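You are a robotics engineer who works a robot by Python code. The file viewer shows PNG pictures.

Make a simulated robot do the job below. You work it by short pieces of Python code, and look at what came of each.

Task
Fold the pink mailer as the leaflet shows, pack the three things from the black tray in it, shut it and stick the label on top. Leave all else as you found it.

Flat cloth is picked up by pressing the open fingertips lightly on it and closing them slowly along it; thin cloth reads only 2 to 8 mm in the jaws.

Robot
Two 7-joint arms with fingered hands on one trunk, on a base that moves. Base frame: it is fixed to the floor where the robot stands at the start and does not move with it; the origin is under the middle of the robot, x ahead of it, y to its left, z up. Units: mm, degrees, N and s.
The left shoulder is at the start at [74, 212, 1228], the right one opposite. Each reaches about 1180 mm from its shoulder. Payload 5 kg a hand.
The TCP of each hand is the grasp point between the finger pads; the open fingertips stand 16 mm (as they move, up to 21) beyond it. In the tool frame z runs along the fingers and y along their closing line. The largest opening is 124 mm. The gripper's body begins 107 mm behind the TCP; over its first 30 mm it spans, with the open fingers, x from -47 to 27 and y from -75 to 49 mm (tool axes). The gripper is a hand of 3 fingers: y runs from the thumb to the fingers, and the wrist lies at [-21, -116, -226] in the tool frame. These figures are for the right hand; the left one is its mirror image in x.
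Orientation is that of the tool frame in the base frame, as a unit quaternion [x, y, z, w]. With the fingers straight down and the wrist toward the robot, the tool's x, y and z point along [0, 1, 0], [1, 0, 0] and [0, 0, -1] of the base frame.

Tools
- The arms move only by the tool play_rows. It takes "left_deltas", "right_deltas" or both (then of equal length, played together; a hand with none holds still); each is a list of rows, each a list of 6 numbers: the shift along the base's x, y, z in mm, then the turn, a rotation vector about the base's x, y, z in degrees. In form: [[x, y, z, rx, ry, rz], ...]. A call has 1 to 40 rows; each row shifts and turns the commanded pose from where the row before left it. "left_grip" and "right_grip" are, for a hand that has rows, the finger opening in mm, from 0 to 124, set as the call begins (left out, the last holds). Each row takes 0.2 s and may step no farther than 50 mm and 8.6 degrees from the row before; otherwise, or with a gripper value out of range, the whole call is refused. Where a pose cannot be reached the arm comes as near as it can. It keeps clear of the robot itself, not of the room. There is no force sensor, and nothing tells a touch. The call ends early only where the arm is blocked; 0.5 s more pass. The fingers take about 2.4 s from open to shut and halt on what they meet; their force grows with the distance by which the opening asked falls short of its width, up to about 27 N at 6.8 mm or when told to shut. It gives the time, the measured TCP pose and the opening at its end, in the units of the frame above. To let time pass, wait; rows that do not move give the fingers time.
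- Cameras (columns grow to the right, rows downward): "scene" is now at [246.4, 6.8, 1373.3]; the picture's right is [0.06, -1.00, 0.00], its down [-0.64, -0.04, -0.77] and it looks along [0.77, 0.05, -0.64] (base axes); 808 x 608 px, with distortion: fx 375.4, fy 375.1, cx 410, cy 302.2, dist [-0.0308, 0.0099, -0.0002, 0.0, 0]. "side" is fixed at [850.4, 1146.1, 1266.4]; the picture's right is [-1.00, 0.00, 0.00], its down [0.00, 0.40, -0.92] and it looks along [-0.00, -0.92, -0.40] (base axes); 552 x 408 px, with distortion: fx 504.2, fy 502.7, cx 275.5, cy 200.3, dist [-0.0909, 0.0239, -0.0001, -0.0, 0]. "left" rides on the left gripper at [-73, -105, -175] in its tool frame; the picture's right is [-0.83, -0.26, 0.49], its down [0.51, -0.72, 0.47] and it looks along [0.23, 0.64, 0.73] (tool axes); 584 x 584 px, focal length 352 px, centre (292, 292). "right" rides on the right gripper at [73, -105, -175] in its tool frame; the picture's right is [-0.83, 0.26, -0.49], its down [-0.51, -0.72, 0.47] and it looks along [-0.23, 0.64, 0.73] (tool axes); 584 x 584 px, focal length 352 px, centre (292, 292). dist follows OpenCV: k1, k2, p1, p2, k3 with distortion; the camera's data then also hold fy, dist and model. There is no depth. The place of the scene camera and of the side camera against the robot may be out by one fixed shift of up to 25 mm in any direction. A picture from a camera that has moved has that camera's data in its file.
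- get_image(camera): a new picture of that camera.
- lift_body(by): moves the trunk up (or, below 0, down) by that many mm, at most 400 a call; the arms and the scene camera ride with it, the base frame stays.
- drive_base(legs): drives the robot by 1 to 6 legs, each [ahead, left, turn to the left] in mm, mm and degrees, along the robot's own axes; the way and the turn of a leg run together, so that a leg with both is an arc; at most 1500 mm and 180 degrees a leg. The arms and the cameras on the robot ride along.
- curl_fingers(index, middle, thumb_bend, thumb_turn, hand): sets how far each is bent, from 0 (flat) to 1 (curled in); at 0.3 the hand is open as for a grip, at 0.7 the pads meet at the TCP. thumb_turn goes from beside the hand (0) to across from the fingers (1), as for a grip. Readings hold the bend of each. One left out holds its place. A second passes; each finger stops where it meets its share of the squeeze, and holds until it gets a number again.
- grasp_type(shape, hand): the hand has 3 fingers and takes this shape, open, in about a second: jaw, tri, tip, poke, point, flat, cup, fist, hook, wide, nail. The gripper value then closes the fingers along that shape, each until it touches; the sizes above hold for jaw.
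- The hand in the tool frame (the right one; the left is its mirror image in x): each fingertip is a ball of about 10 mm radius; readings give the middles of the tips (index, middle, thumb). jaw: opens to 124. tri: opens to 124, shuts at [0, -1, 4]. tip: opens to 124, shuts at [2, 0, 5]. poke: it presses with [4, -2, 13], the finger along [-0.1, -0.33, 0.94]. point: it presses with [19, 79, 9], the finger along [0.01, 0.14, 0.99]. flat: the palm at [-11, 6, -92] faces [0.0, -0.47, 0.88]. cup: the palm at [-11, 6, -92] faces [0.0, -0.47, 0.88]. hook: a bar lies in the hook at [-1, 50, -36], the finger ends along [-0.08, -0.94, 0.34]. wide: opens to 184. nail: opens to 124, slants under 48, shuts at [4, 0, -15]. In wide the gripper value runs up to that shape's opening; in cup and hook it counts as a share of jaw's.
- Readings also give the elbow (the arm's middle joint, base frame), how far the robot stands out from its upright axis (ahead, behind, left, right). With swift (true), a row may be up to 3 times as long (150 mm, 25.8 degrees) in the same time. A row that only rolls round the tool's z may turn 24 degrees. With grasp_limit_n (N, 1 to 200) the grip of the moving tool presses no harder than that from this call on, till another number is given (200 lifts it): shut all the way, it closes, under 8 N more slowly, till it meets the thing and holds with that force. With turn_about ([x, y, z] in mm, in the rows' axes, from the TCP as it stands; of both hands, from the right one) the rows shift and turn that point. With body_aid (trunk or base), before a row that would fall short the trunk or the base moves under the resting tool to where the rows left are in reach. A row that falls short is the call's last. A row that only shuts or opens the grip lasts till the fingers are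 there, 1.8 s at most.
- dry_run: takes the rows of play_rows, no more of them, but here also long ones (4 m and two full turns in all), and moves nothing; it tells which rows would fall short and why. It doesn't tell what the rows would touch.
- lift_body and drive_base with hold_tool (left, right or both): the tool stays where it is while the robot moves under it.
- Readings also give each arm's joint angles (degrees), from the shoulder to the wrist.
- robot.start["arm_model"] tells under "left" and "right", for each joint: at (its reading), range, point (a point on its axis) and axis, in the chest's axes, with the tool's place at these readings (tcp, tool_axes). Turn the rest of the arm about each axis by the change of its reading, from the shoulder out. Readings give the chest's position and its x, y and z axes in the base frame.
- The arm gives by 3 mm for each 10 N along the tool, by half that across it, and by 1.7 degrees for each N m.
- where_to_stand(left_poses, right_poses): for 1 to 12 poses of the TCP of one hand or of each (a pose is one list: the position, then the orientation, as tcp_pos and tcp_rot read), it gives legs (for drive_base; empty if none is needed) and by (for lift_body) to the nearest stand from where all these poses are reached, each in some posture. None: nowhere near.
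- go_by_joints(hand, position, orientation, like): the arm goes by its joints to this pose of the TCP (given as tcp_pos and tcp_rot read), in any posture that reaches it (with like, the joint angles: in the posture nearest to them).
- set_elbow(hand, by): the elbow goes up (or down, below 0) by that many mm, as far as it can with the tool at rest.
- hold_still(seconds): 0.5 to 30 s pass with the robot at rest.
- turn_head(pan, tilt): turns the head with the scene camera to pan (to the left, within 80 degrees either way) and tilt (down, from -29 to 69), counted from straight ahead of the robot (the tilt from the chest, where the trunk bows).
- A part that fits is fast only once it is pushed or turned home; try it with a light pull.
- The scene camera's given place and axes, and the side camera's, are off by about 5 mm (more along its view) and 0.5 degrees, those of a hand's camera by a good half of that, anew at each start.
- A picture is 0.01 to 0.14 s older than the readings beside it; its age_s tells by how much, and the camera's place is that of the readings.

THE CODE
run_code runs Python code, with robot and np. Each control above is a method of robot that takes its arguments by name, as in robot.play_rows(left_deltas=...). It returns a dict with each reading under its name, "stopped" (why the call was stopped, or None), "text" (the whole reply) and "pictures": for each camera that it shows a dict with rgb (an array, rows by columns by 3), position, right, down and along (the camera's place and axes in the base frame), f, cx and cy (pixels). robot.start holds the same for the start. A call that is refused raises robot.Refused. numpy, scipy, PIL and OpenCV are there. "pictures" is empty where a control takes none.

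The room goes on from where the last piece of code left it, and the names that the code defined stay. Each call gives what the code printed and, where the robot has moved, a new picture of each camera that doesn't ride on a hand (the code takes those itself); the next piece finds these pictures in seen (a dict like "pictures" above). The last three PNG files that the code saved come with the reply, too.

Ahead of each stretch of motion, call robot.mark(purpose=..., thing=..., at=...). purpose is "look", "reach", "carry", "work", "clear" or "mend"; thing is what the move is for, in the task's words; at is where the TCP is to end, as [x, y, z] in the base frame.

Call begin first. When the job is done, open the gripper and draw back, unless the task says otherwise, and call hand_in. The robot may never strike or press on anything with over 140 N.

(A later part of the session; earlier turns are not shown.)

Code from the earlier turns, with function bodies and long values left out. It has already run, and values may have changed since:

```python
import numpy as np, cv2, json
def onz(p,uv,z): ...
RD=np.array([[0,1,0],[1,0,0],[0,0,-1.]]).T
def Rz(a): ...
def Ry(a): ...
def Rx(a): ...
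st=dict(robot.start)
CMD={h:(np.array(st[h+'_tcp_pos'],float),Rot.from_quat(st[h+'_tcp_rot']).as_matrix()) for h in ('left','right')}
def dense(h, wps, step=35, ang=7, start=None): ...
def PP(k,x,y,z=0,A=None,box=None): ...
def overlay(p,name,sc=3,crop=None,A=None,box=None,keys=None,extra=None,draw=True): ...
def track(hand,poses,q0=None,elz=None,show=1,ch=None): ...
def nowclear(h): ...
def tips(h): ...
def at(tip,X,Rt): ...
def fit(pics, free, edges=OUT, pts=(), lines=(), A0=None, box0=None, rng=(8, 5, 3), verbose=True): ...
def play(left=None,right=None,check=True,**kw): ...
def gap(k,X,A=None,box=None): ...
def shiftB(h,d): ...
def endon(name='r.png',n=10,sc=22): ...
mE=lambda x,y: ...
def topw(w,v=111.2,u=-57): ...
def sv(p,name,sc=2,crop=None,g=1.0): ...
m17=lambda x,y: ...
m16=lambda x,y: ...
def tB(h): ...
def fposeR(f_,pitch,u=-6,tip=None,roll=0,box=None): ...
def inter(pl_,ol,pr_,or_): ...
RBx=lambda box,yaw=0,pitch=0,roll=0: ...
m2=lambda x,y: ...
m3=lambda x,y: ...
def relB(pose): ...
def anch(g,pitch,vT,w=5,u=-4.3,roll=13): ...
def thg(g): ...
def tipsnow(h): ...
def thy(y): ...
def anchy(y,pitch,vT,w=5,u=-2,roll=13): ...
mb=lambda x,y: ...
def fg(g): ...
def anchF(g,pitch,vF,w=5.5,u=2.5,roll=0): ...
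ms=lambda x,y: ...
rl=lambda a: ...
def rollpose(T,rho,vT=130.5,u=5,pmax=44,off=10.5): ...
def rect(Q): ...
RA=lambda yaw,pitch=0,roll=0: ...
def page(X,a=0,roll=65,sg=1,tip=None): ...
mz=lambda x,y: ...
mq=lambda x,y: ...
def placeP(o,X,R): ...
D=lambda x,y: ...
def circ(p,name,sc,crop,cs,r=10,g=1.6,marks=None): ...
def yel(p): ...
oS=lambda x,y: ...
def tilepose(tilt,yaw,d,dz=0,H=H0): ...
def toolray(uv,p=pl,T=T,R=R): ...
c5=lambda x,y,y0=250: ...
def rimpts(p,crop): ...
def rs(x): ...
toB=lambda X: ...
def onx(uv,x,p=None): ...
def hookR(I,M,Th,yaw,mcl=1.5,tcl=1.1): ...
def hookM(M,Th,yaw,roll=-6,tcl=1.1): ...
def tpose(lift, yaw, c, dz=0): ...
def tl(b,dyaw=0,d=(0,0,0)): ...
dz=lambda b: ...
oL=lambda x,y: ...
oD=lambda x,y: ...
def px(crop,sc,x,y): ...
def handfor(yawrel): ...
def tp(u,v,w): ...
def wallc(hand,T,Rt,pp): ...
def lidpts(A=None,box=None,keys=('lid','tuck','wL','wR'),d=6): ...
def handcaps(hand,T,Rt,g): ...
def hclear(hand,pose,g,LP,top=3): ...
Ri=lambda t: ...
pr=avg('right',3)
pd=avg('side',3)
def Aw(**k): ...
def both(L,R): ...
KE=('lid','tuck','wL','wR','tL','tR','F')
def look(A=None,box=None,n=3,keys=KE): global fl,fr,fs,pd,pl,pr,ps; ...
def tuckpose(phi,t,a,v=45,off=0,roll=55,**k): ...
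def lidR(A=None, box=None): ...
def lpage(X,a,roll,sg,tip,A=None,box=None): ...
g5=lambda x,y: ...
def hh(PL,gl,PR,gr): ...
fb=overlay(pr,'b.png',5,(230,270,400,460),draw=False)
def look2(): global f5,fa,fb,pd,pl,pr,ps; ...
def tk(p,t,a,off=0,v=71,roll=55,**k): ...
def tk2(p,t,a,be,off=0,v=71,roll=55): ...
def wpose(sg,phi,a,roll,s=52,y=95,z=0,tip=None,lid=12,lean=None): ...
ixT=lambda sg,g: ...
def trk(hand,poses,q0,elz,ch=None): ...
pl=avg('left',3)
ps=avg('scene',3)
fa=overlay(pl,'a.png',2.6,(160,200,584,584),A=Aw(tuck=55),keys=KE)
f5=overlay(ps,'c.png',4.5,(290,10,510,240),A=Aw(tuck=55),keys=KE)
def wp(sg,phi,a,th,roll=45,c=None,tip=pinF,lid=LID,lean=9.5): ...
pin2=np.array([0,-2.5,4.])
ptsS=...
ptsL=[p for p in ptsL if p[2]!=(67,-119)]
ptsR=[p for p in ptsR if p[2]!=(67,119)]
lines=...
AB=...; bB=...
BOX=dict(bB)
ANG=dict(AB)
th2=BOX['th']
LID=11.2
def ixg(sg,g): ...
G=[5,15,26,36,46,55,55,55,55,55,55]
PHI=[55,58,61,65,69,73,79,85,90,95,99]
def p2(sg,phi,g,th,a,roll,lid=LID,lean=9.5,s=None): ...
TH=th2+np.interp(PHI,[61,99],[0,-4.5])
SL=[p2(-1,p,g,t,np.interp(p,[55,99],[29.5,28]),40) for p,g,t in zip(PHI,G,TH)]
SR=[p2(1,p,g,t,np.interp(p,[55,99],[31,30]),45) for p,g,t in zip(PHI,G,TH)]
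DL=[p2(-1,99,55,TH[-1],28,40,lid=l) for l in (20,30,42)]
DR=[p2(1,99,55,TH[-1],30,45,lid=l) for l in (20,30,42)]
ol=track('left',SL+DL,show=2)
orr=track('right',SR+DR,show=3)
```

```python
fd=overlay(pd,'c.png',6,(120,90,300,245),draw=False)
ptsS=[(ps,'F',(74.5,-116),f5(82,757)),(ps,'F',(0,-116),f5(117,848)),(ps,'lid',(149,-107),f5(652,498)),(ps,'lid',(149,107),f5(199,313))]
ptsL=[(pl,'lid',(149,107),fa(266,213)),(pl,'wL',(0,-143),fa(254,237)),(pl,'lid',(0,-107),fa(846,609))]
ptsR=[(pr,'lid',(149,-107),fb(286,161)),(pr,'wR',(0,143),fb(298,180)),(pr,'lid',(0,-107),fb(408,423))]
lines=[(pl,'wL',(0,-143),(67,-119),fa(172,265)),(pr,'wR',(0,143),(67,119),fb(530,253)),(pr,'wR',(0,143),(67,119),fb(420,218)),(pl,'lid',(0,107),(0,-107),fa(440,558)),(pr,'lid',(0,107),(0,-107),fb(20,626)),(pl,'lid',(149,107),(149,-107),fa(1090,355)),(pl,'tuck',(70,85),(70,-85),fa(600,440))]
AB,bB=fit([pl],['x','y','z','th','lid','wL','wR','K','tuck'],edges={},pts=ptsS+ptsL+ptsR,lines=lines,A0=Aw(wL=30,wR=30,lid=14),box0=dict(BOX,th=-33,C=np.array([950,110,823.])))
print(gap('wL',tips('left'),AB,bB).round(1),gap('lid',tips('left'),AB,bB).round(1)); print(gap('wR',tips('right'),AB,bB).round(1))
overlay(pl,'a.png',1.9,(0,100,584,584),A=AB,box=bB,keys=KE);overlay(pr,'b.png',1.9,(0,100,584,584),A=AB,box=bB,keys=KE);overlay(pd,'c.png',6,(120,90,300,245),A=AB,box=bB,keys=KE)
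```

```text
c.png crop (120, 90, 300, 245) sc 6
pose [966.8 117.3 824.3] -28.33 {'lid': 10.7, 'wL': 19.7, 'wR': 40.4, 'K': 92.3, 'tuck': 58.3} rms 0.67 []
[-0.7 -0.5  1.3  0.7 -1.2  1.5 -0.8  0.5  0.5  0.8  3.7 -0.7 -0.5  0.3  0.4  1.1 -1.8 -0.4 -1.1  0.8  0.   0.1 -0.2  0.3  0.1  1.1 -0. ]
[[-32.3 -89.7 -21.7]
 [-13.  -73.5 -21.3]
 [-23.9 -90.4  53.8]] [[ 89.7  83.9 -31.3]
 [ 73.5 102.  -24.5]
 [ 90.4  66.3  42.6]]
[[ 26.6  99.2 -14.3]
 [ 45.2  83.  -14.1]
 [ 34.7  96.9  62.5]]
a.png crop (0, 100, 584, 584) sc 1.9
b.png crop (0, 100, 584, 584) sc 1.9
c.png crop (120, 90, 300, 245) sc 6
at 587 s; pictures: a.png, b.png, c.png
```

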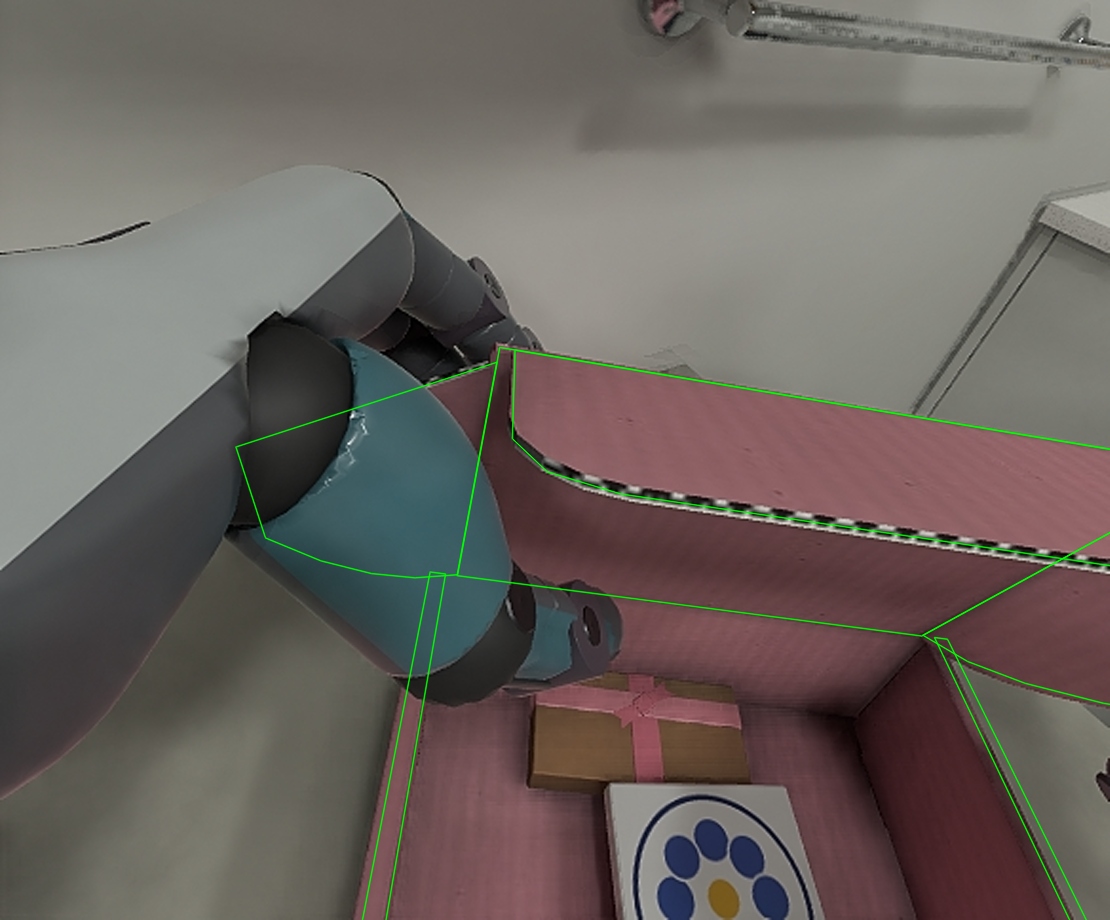

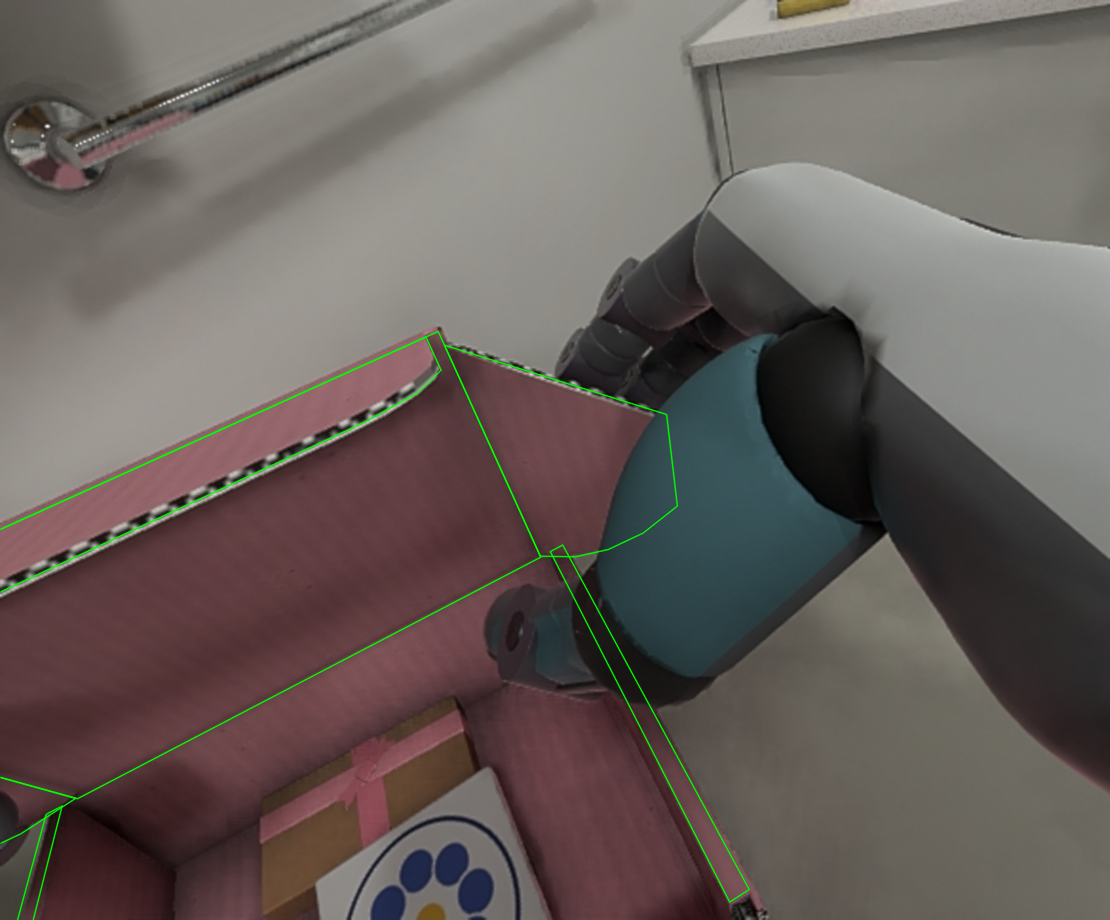

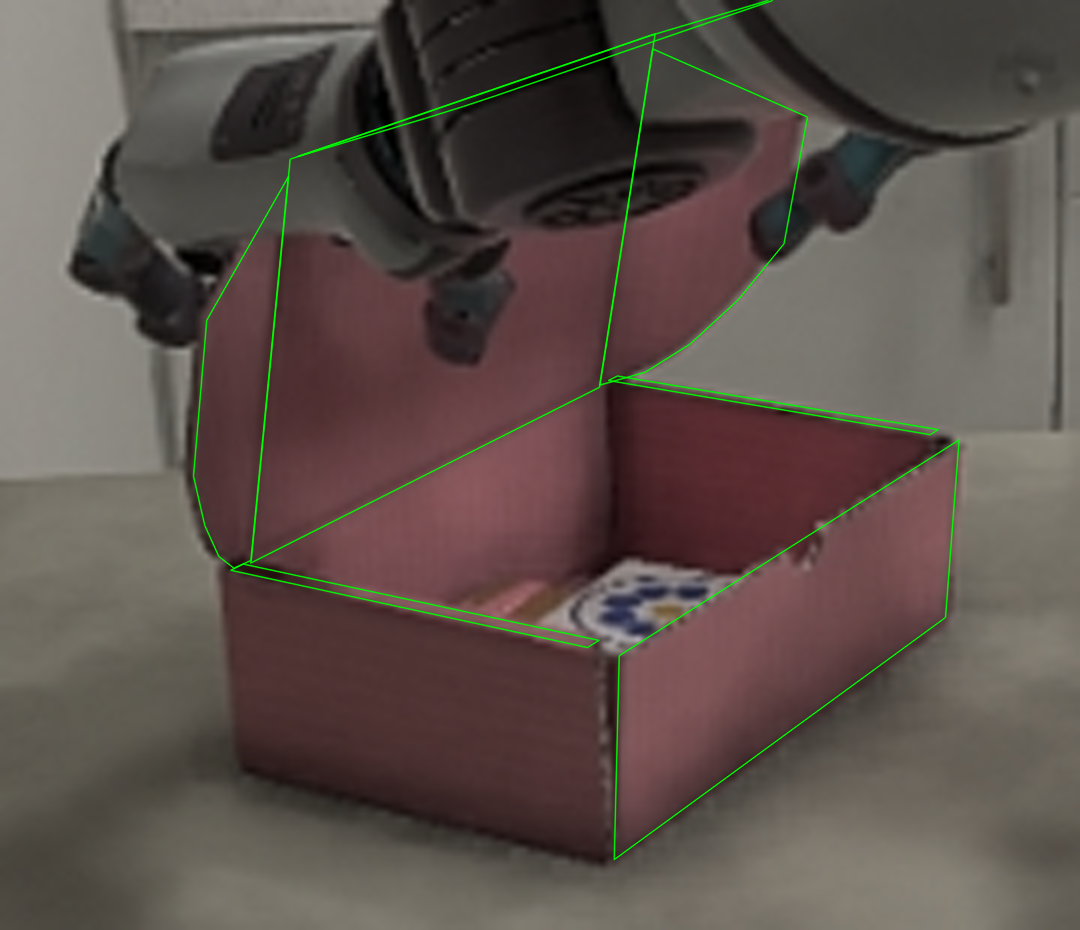

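```python
BOX=dict(bB); BOX['C']=bB['C'].copy(); BOX['C'][2]=823; ANG=dict(AB)
print(onz(ps,(497,180),820.5).round(0),onz(ps,(483,112),820.5).round(0),onz(ps,(534,376),820.5).round(0))
def wq(sg,phi,a,roll,c,tip,lid=None,lean=11,box=None):
    k='wR' if sg>0 else 'wL'; box=box or BOX; A=Aw(lid=ANG['lid'] if lid is None else lid,**{k:phi})
    X=PP(k,c[0],c[1]*sg,c[2],A,box); Rt=Rz(box['th'])@Ry(-lean)@Rz(-a*sg)@Rx(roll*sg)@RD
    return at(tip,X,Rt)
PL=wq(-1,20,14,42,(61,101,-1),np.array([0,-1,4.3])); PR=wq(1,40,42,48,(48,102,-1),np.array([0,-2,4.3]))
WL=dense('left',[(PL[0]+Rz(BOX['th'])@np.array([2,-30,2.]),PL[1],16),(PL[0],PL[1],10)])
WR=dense('right',[(PR[0],PR[1],6)])
L=lidpts(keys=('lid','tuck','wR','wL','tL','tR','F'),d=4)
print([hclear('left',p,g,L,1)[0][:2] for p,g in zip(WL,np.linspace(55,34,len(WL)))]); print([hclear('right',p,g,L,1)[0][:2] for p,g in zip(WR,np.linspace(55,34,len(WR)))])
ol=track('left',WL,show=3); orr=track('right',WR,show=9,elz=1010)
bE=dict(BOX,C=np.array([1008,72,823.]),th=-37)
print('later'); 
Ps=[wq(-1,85,30,40,(49,106,-10),ixg(-1,0),box=bE),wq(-1,102,30,40,(46,106,-10),ixg(-1,55),box=bE),wq(-1,102,30,40,(46,106,-10),ixg(-1,55),lid=40,box=bE)]
ol=track('left',Ps,q0=ol[-1][0])
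Pr=[wq(1,62,46,48,(48,102,0),pin2,box=bE),wq(1,102,44,48,(33,107,-10),ixg(1,0),box=bE),wq(1,102,44,48,(33,107,-10),ixg(1,0),lid=40,box=bE)]
orr=track('right',Pr,q0=orr[-1][0]); print(inter(Ps[-1],ol[-1],Pr[-1],orr[-1]))
```

```text
[1034. -155.  820.] [1263. -129.  820.] [ 573. -204.  820.]
[(12.1, 'mid3'), (13.3, 'mid3'), (13.7, 'ix3'), (14.5, 'ix3'), (14.9, 'ix3'), (15.4, 'ix3'), (15.9, 'ix3'), (13.5, 'th3')]
[(5.7, 'mid3'), (8.3, 'mid3'), (10.7, 'mid3'), (13.2, 'mid3'), (15.6, 'mid3'), (12.1, 'th3')]
0 [1050.  182.  989.] [  89.   52. -110.   88.  -14.   11.  145.] 0.0 [ 616.  590. 1317.] {'leaf': (86, 'bulb'), 'shelf': (112, 'bulb')}
3 [1062.  223.  997.] [  87.   54. -106.   83.  -12.   20.  139.] 0.0 [ 606.  597. 1308.] {'leaf': (91, 'bulb'), 'shelf': (103, 'bulb')}
6 [1071.  243.  995.] [  86.   54. -105.   80.  -12.   23.  138.] 0.0 [ 605.  597. 1305.] {'leaf': (95, 'bulb'), 'shelf': (99, 'bulb')}
7 [1074.  250.  995.] [  86.   54. -105.   79.  -12.   24.  138.] 0.0 [ 606.  597. 1304.] {'leaf': (96, 'bulb'), 'shelf': (97, 'bulb')}
0 [919.   3. 987.] [ 23.  13. -47. 117. -42. -94. 120.] 0.0 [ 454. -271.  926.] {'disp': (100, 'bulb')}
5 [915. -23. 993.] [  36.   26.  -63.  119.  -33. -103.  139.] 0.0 [ 532. -370.  991.] {}
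later
0 [1078.  177.  986.] [  88.   50. -109.   86.  -10.    8.  143.] 0.0 [ 627.  579. 1307.] {'leaf': (89, 'bulb'), 'shelf': (109, 'bulb')}
1 [1041.  169.  982.] [  87.   53. -109.   92.  -10.    4.  142.] 0.0 [ 609.  595. 1307.] {'leaf': (67, 'bulb')}
2 [1012.  190.  936.] [  78.   56. -102.   93.  -11.    5.  136.] 0.0 [ 578.  609. 1267.] {'leaf': (17, 'bulb')}
0 [935. -40. 990.] [  38.   21.  -62.  112.  -35. -112.  142.] 0.0 [ 551. -331.  987.] {}
1 [945. -20. 989.] [  39.   19.  -63.  111.  -35. -110.  142.] 0.0 [ 559. -319.  988.] {'disp': (112, 'bulb')}
2 [913.   4. 948.] [  38.   18.  -68.  109.  -36. -112.  147.] 0.0 [ 550. -310.  980.] {'leaf': (104, 'wrist'), 'disp': (78, 'bulb')}
(112, 'thumb', 'thumb')
at 587 s; pictures: none, as the robot has not moved
```

```python
robot.mark(purpose='mend',thing="the lid's two wings: pinch them anew",at=list(map(float,PL[0])))
L_,R_=both(WL,WR)
r=play(left=L_,right=R_,lg=32,rg=32)
print(nowclear('left'),nowclear('right'))
look2()
```

```text
left tcp [1072.5  248.5  993.5] err [-1.6 -1.4 -1.1] [-0.1  0.2 -0.2] grip 32.5 elbow [606.5, 595.8, 1306.7] q [86.8, 53.4, -106.1, 78.5, -10.1, 24.4, 137.0]
right tcp [914.8 -24.  991.6] err [ 0.2 -1.1 -1.2] [-0.1 -0.1 -0.2] grip 33.0 elbow [414.0, -272.1, 919.9] q [18.1, 12.9, -42.9, 119.0, -46.7, -88.5, 121.4]
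{'leaf': (97, 'bulb'), 'shelf': (96, 'bulb')} {'disp': (104, 'bulb')}
a.png crop (160, 200, 584, 584) sc 2.6
c.png crop (290, 10, 510, 240) sc 4.5
b.png crop (100, 200, 584, 584) sc 2.2
at 589 s; pictures: scene, side, a.png, c.png, b.png
```

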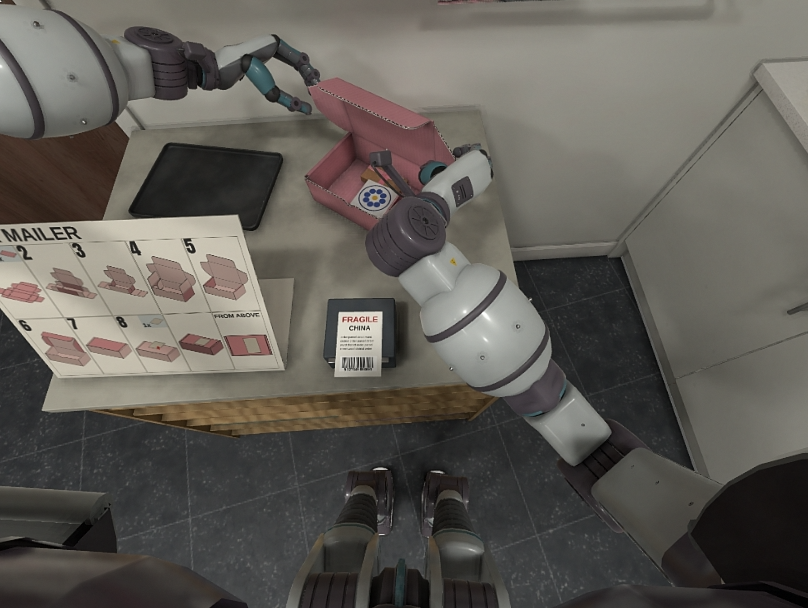

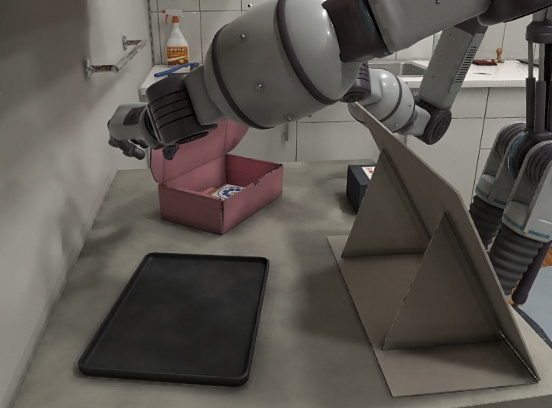

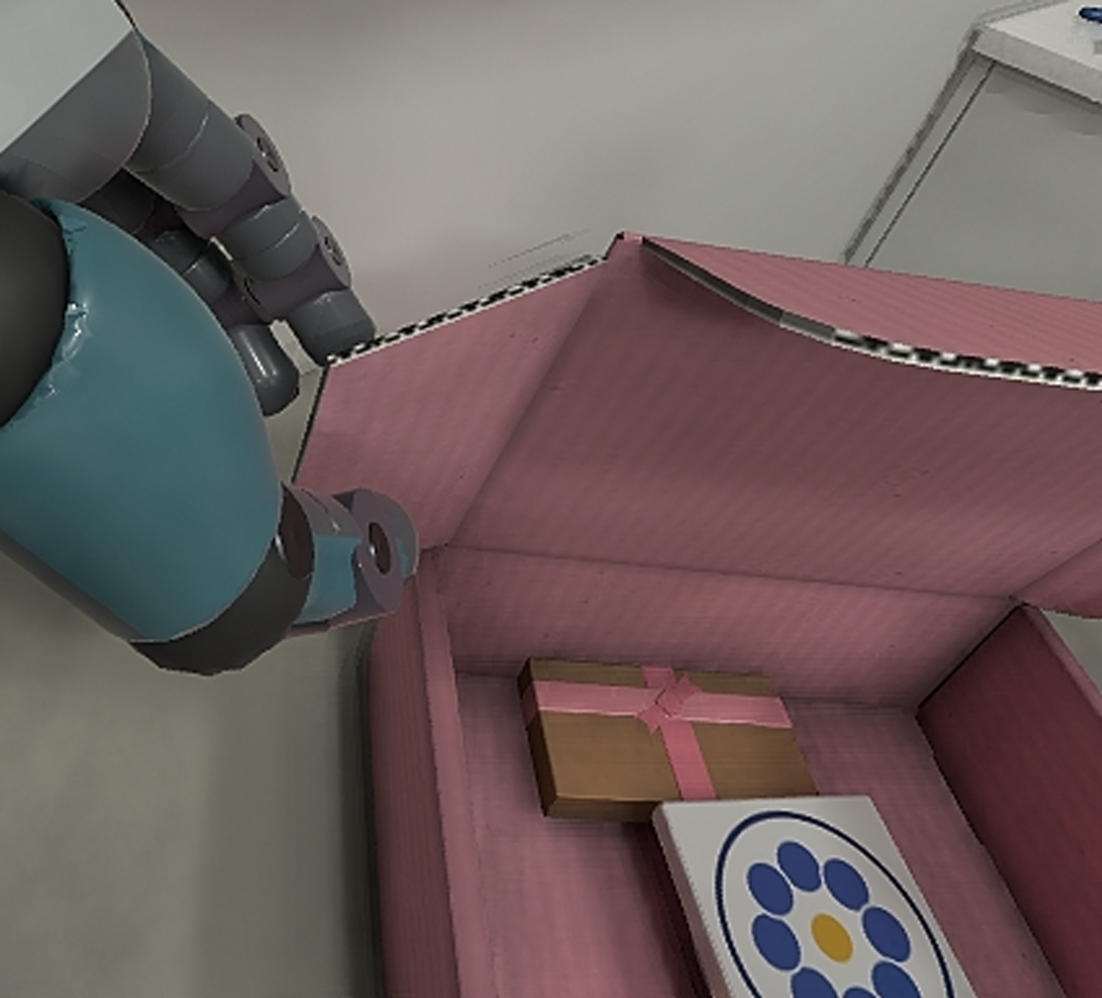

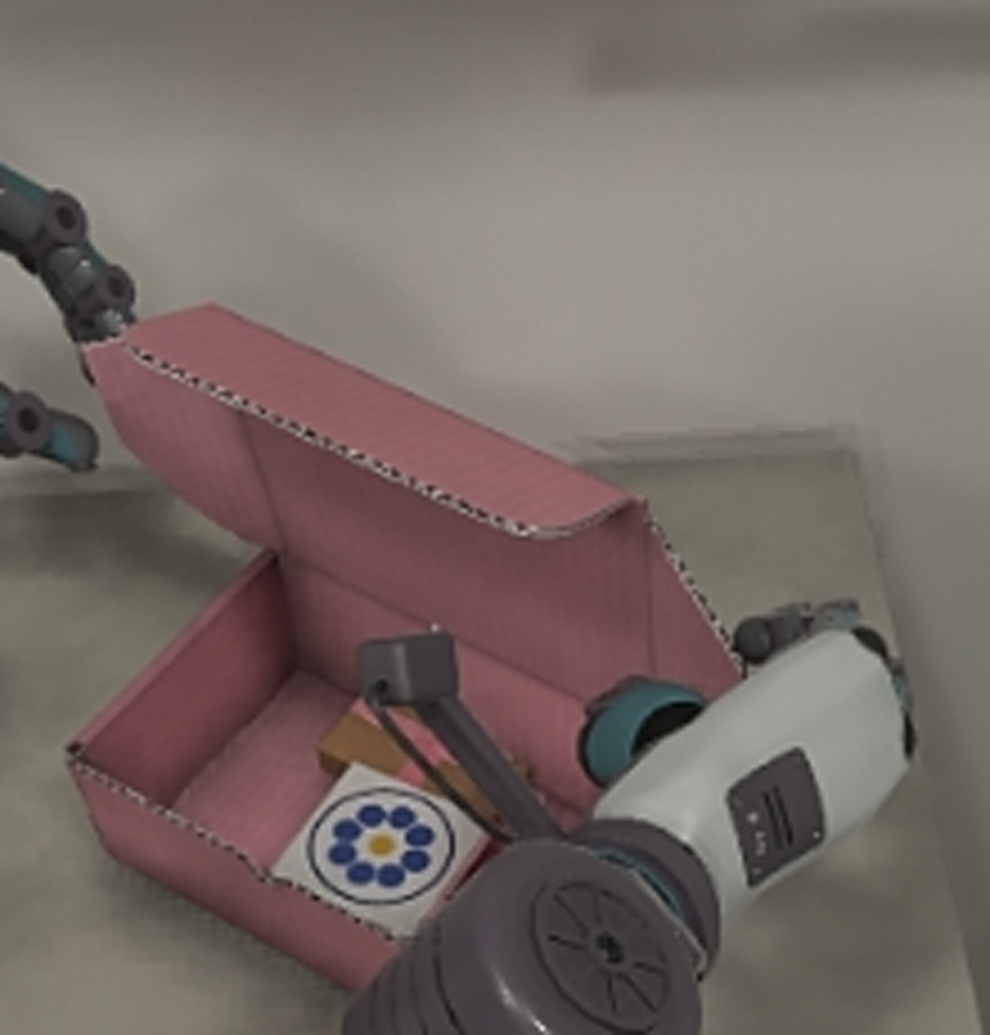

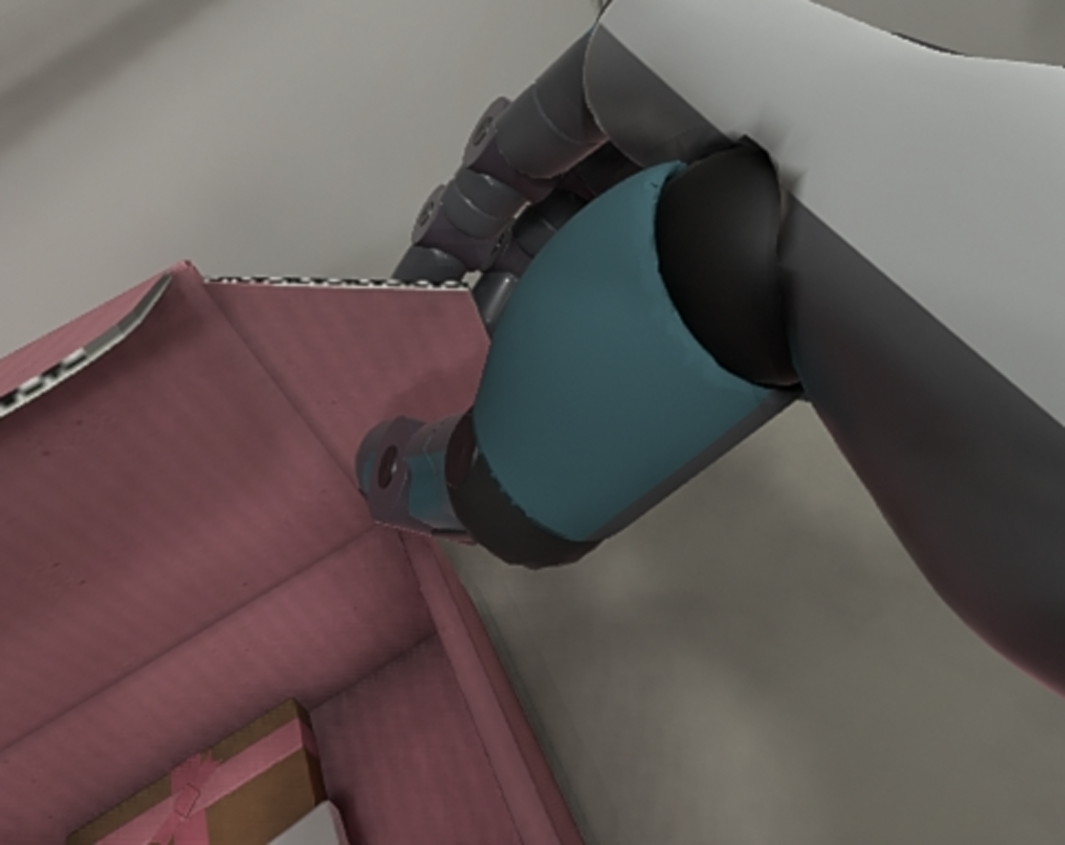

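```python
ptsS=[(ps,'F',(74.5,-116),f5(70,762)),(ps,'F',(0,-116),f5(105,852)),(ps,'lid',(149,-107),f5(644,499)),(ps,'lid',(149,107),f5(212,304)),(ps,'lid',(0,107),f5(286,550)),(ps,'wL',(67,-119),f5(84,346))]
ptsL=[(pl,'lid',(149,107),fa(623,236)),(pl,'wL',(0,-143),fa(607,259)),(pl,'wL',(67,-119),fa(327,362)),(pl,'lid',(0,107),fa(450,545)),(pl,'lid',(0,-107),fa(1012,598))]
ptsR=[(pr,'lid',(149,-107),fb(188,263)),(pr,'wR',(0,143),fb(203,281)),(pr,'wR',(67,119),fb(470,287)),(pr,'lid',(0,-107),fb(378,524))]
AB,bB=fit([pl],['x','y','z','th','lid','wL','wR','K'],edges={},pts=ptsS+ptsL+ptsR)
print(gap('wL',tips('left'),AB,bB).round(1)); print(gap('wR',tips('right'),AB,bB).round(1))
AL,bL=fit([pl],['x','y','z','th','lid','wL','K'],edges={},pts=ptsS+ptsL*2,A0=AB,box0=bB,verbose=False); print(AL['wL'],gap('wL',tips('left'),AL,bL).round(1))
AR,bR=fit([pl],['x','y','z','th','lid','wR','K'],edges={},pts=ptsS+ptsR*2,A0=AB,box0=bB,verbose=False); print(AR['wR'],gap('wR',tips('right'),AR,bR).round(1))
```

```text
pose [960.6 123.  821.6] -30.33 {'lid': 9.8, 'wL': 19.5, 'wR': 23.7, 'K': 89.6} rms 0.65 []
[-0.6 -0.4  1.7  0.8  0.7  1.4 -0.9  0.4  1.1  1.9 -0.1  0.5 -0.4  0.1  1.8 -1.8  0.4 -0.3 -0.5  0.4 -3.2 -0.1 -0.8  1.  -2.4 -0.3  1.3 -0.   2.7 -0.2]
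[[  52.8 -105.4  -18.6]
 [  71.3  -90.4  -19.2]
 [  63.7 -100.6   34.2]]
[[ 48.8 104.9 -19.7]
 [ 63.2  86.7 -17.4]
 [ 39.6  97.5  31.3]]
19.724008018831494 [[  52.4 -104.7  -19. ]
 [  70.9  -89.8  -19.5]
 [  63.3 -100.3   33.8]]
24.0238845230488 [[ 49.8 106.7 -18.1]
 [ 64.2  88.4 -16. ]
 [ 40.8  98.9  32.9]]
at 589 s; pictures: none, as the robot has not moved
```

```python
BOX=dict(bB); BOX['C']=bB['C'].copy(); ANG=dict(AB); ANG['tuck']=58
pin3=np.array([0,-1.5,4.3])
PL=wq(-1,19.5,18,42,(59.5,101,1),pin3,lean=10); PR=wq(1,23.7,34,46,(59.5,101,1.5),pin3,lean=10)
print((PL[0]-CMD['left'][0]).round(1),(PR[0]-CMD['right'][0]).round(1))
WL=dense('left',[(PL[0],PL[1],3)]); WR=dense('right',[(PR[0],PR[1],7)])
L_,R_=both(WL,WR)
robot.mark(purpose='reach',thing="the edges of the lid's two wings",at=list(map(float,PR[0])))
r=play(left=L_,right=R_)
r=play(left=[PL]*4,right=[PR]*4,lg=0,rg=0,grasp_limit_n=9)
print(st['left_fingertips'],st['right_fingertips'])
print(gap('wL',tips('left')).round(1)); print(gap('wR',tips('right')).round(1))
look2()
```

```text
[ 5.2 -4.1  1. ] [ -6.7 -13.6   1.7]
left tcp [1076.9  246.   994.3] err [-2.4  0.1 -1.3] [ 0.1 -0.  -0.2] grip 32.5 elbow [606.0, 594.4, 1310.2] q [87.8, 53.1, -107.5, 79.1, -10.0, 22.2, 139.2]
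right tcp [908.4 -37.1 992.1] err [ 0.6 -0.7 -2.4] [ 0.1  0.1 -0.1] grip 33.0 elbow [411.6, -306.9, 921.6] q [17.7, 16.5, -41.2, 122.7, -39.4, -86.9, 115.8]
left tcp [1079.2  246.1  994.3] err [-0.1  0.2 -1.3] [ 0.1  0.  -0. ] grip 0.7 elbow [611.9, 590.5, 1312.4] q [87.8, 53.2, -107.5, 79.1, -10.0, 22.1, 139.2]
right tcp [908.7 -37.1 992.3] err [ 0.9 -0.7 -2.2] [ 0.1  0.1 -0.1] grip 0.2 elbow [415.1, -304.8, 918.0] q [17.7, 16.4, -41.2, 122.7, -39.4, -86.9, 115.8]
[[-7.6, 10.5, 4.4], [16.3, 7.2, 4.0], [0.3, -10.4, 3.4]] [[7.7, 6.1, 5.1], [-16.1, 7.0, 4.8], [0.3, -11.7, 2.3]]
[[  53.8 -104.9  -10.5]
 [  71.9  -89.1   -7.9]
 [  60.9 -100.1   10.1]]
[[ 54.9 103.7  -7.8]
 [ 71.5  86.7  -5.8]
 [ 58.7 100.2  11. ]]
a.png crop (160, 200, 584, 584) sc 2.6
c.png crop (290, 10, 510, 240) sc 4.5
b.png crop (100, 200, 584, 584) sc 2.2
at 593 s; pictures: scene, side, a.png, c.png, b.png
```

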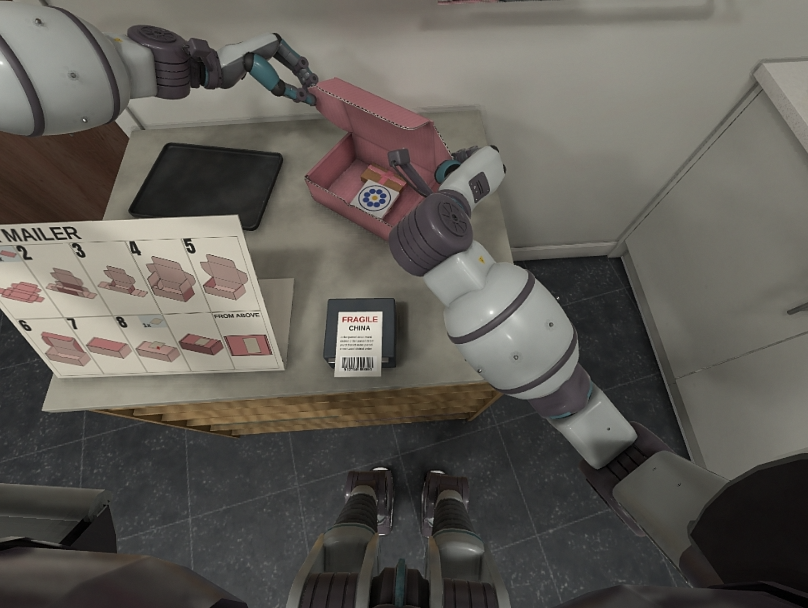

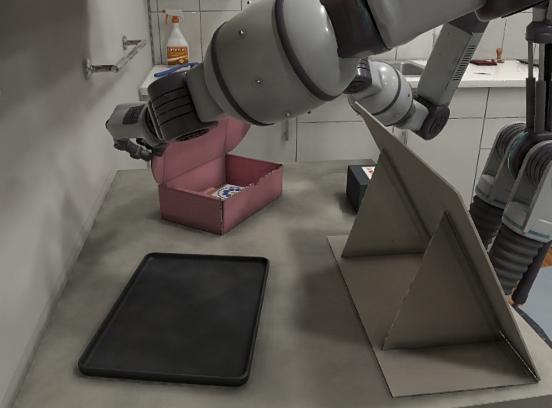

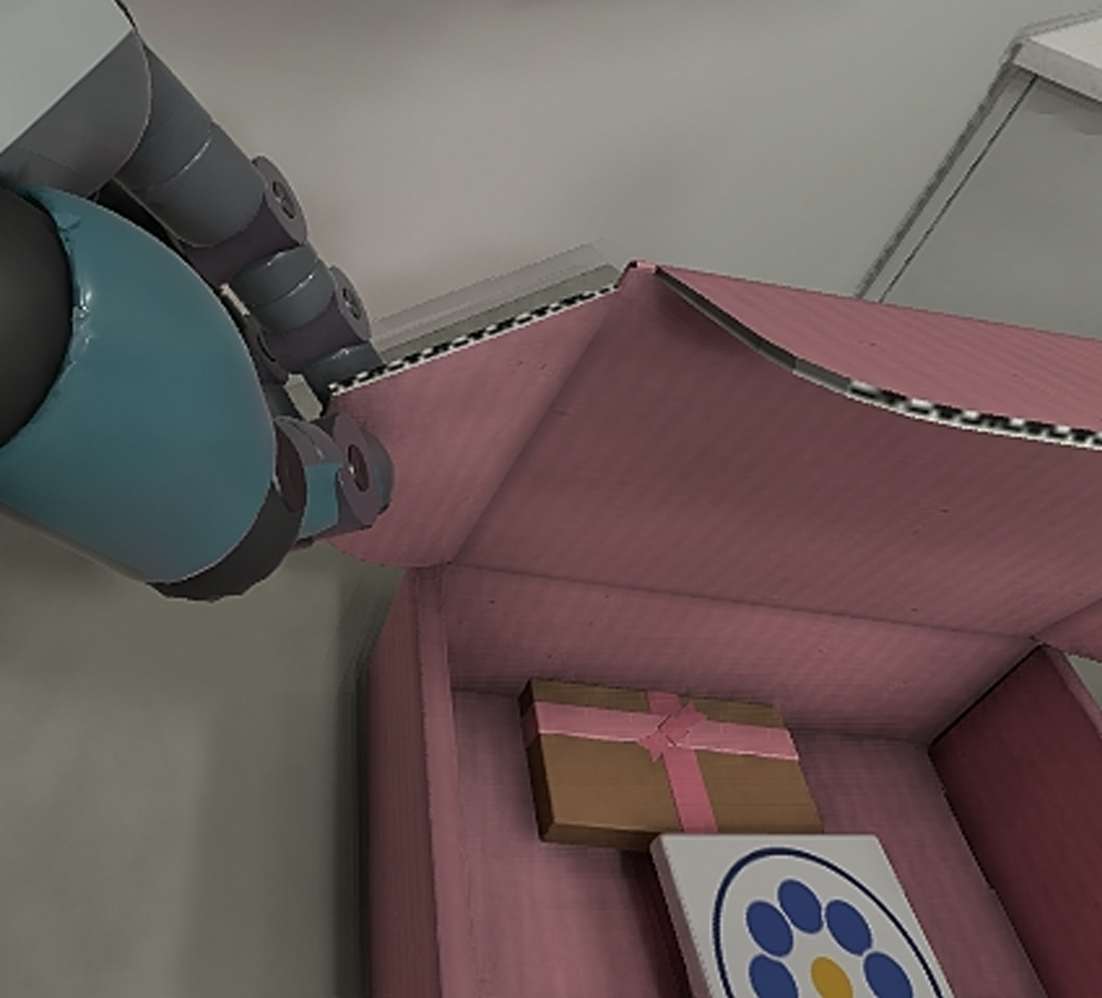

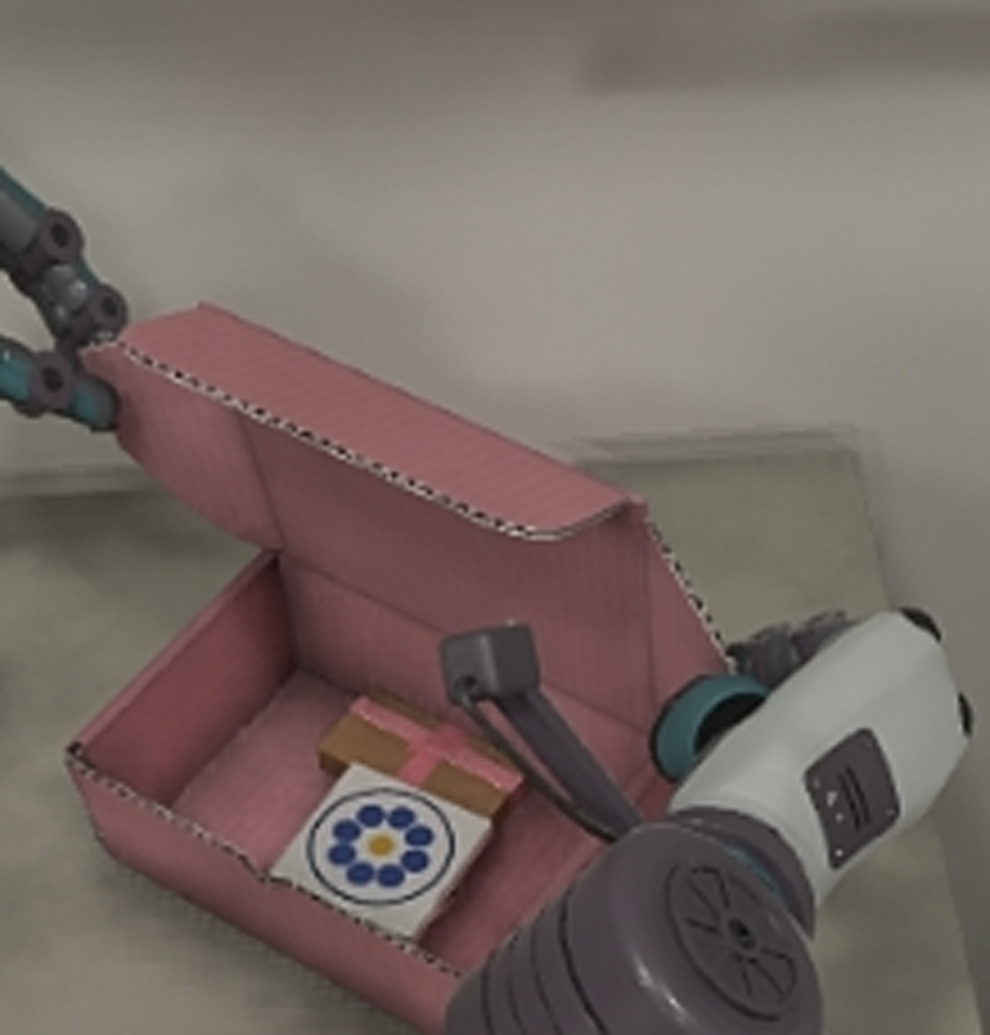

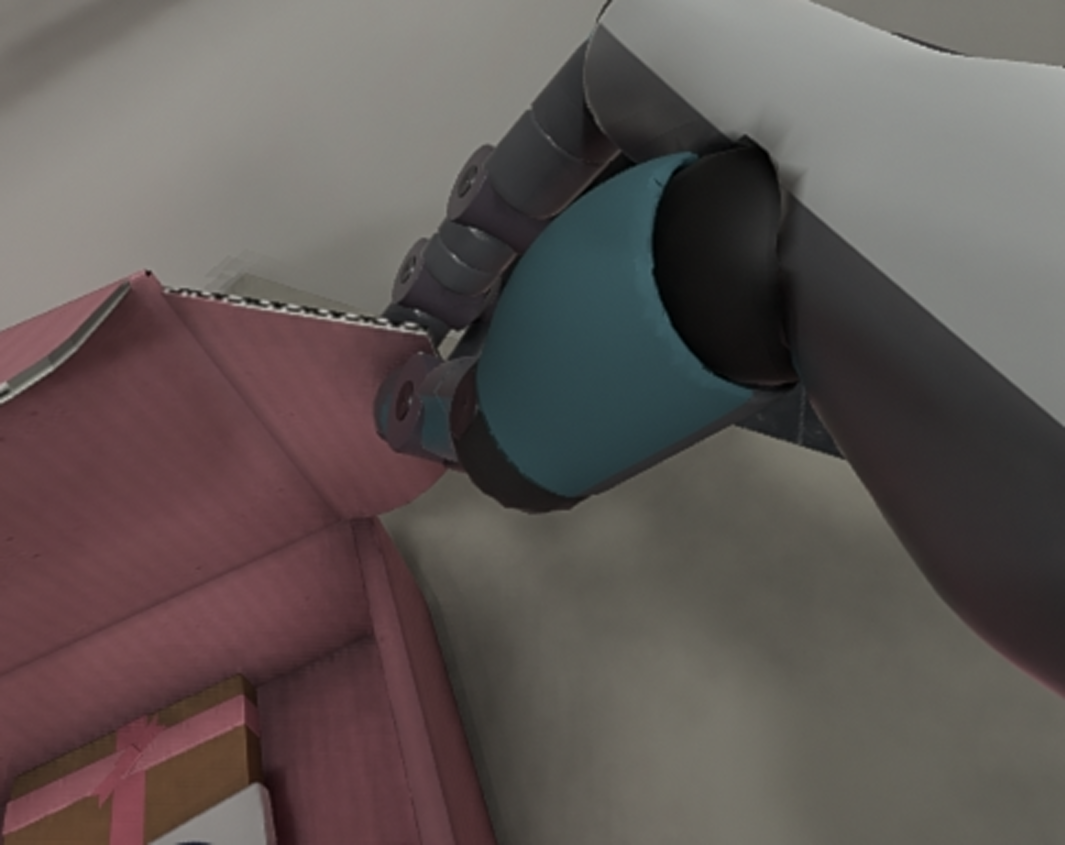

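```python
C1=BOX['C'].copy(); t1=BOX['th']; C2=np.array([1008,73,C1[2]]); t2=-37.
def sm(x): return x*x*(3-2*x)
def epose(sg,phi,a,roll,box,lid=9.8,dz=0,lean=10,g=0,s=None):
    d=max(phi-a,0); s0=54.3
    s=s0-np.interp(d,[0,20,55,75],[0,5,7,10]) if s is None else s
    ty=8+np.interp(d,[0,20,45],[0,2.5,0]) if g==0 else ixg(sg,g)[1]
    P=wq(sg,phi,a,roll,(s,105,-9.5),np.array([8*sg,ty,4.8]),lid=lid,lean=lean,box=box)
    return (P[0]+np.array([0,0,dz]),P[1])
SL=[];SR=[]
for i in range(1,10):
    x=sm(i/9); bx=dict(BOX,C=C1+(C2-C1)*x,th=t1+(t2-t1)*x); dz=np.interp(i,[0,1,8,9],[0,2.5,2.5,1])
    SL.append(epose(-1,19.5+(31-19.5)*i/9,18+12*i/9,42-2*i/9,bx,dz=dz+1)); SR.append(epose(1,23.7+(31-23.7)*i/9,34,46,bx,dz=dz+1))
bE=dict(BOX,C=C2,th=t2)
for p in (37,43,49,55,61,66):
    SL.append(epose(-1,p,30,40,bE,dz=1)); SR.append(epose(1,p,34,46,bE,dz=1))
print((SL[0][0]-CMD['left'][0]).round(1),(SR[0][0]-CMD['right'][0]).round(1))
o=track('left',SL,show=4); o=track('right',SR,show=7)
robot.mark(purpose='work',thing="fold the lid's two wings in",at=list(map(float,SR[-1][0])))
r=play(left=SL,right=SR)
print(st['left_fingertips'],st['right_fingertips'],nowclear('left'),nowclear('right'))
look2()
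```

```text
[ 2.1 -1.3  2.4] [ 1.9 -1.   2.1]
0 [1081.  245.  998.] [  88.   53. -108.   80.  -10.   21.  140.] 0.0 [ 611.  594. 1314.] {'leaf': (101, 'bulb'), 'shelf': (93, 'bulb')}
4 [1110.  211.  997.] [  89.   49. -108.   77.  -11.   17.  144.] 0.0 [ 638.  569. 1313.] {'leaf': (117, 'bulb'), 'shelf': (79, 'bulb')}
8 [1129.  185.  995.] [  90.   46. -110.   76.  -11.   14.  147.] 0.0 [ 656.  550. 1313.] {'shelf': (72, 'bulb')}
12 [1106.  182.  991.] [  90.   48. -110.   81.  -11.   11.  146.] 0.0 [ 645.  563. 1315.] {'leaf': (112, 'bulb'), 'shelf': (86, 'bulb')}
14 [1098.  179.  991.] [  90.   48. -110.   82.  -11.   10.  146.] 0.0 [ 641.  566. 1316.] {'leaf': (107, 'bulb'), 'shelf': (90, 'bulb')}
0 [910. -37. 997.] [ 18.  16. -41. 123. -39. -87. 115.] 0.0 [ 416. -303.  922.] {}
7 [934. -73. 996.] [ 19.  15. -38. 120. -41. -89. 117.] 0.0 [ 425. -297.  923.] {}
14 [932. -42. 989.] [ 20.  13. -41. 118. -43. -91. 118.] 0.0 [ 436. -280.  923.] {'disp': (117, 'bulb')}
left tcp [1098.4  182.2  991.2] err [-0.1  3.5  0.7] [-0.2  0.2  0.4] grip 0.0 elbow [642.2, 566.5, 1318.1] q [90.3, 48.4, -111.1, 82.3, -8.4, 9.8, 144.3]
right tcp [930.3 -44.9 989.1] err [-1.3 -3.  -0.4] [ 0.3 -0.4 -0.4] grip 0.2 elbow [429.9, -277.4, 917.8] q [19.8, 13.1, -40.7, 118.0, -43.5, -90.3, 118.5]
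[[-7.7, 11.3, 4.8], [14.3, 4.9, 3.5], [-1.0, -10.3, 2.5]] [[9.1, 9.1, 6.4], [-16.2, 5.2, 4.5], [3.2, -13.9, 4.1]] {'leaf': (108, 'bulb'), 'shelf': (90, 'bulb')} {'disp': (116, 'bulb')}
a.png crop (160, 200, 584, 584) sc 2.6
c.png crop (290, 10, 510, 240) sc 4.5
b.png crop (100, 200, 584, 584) sc 2.2
at 596 s; pictures: scene, side, a.png, c.png, b.png
```

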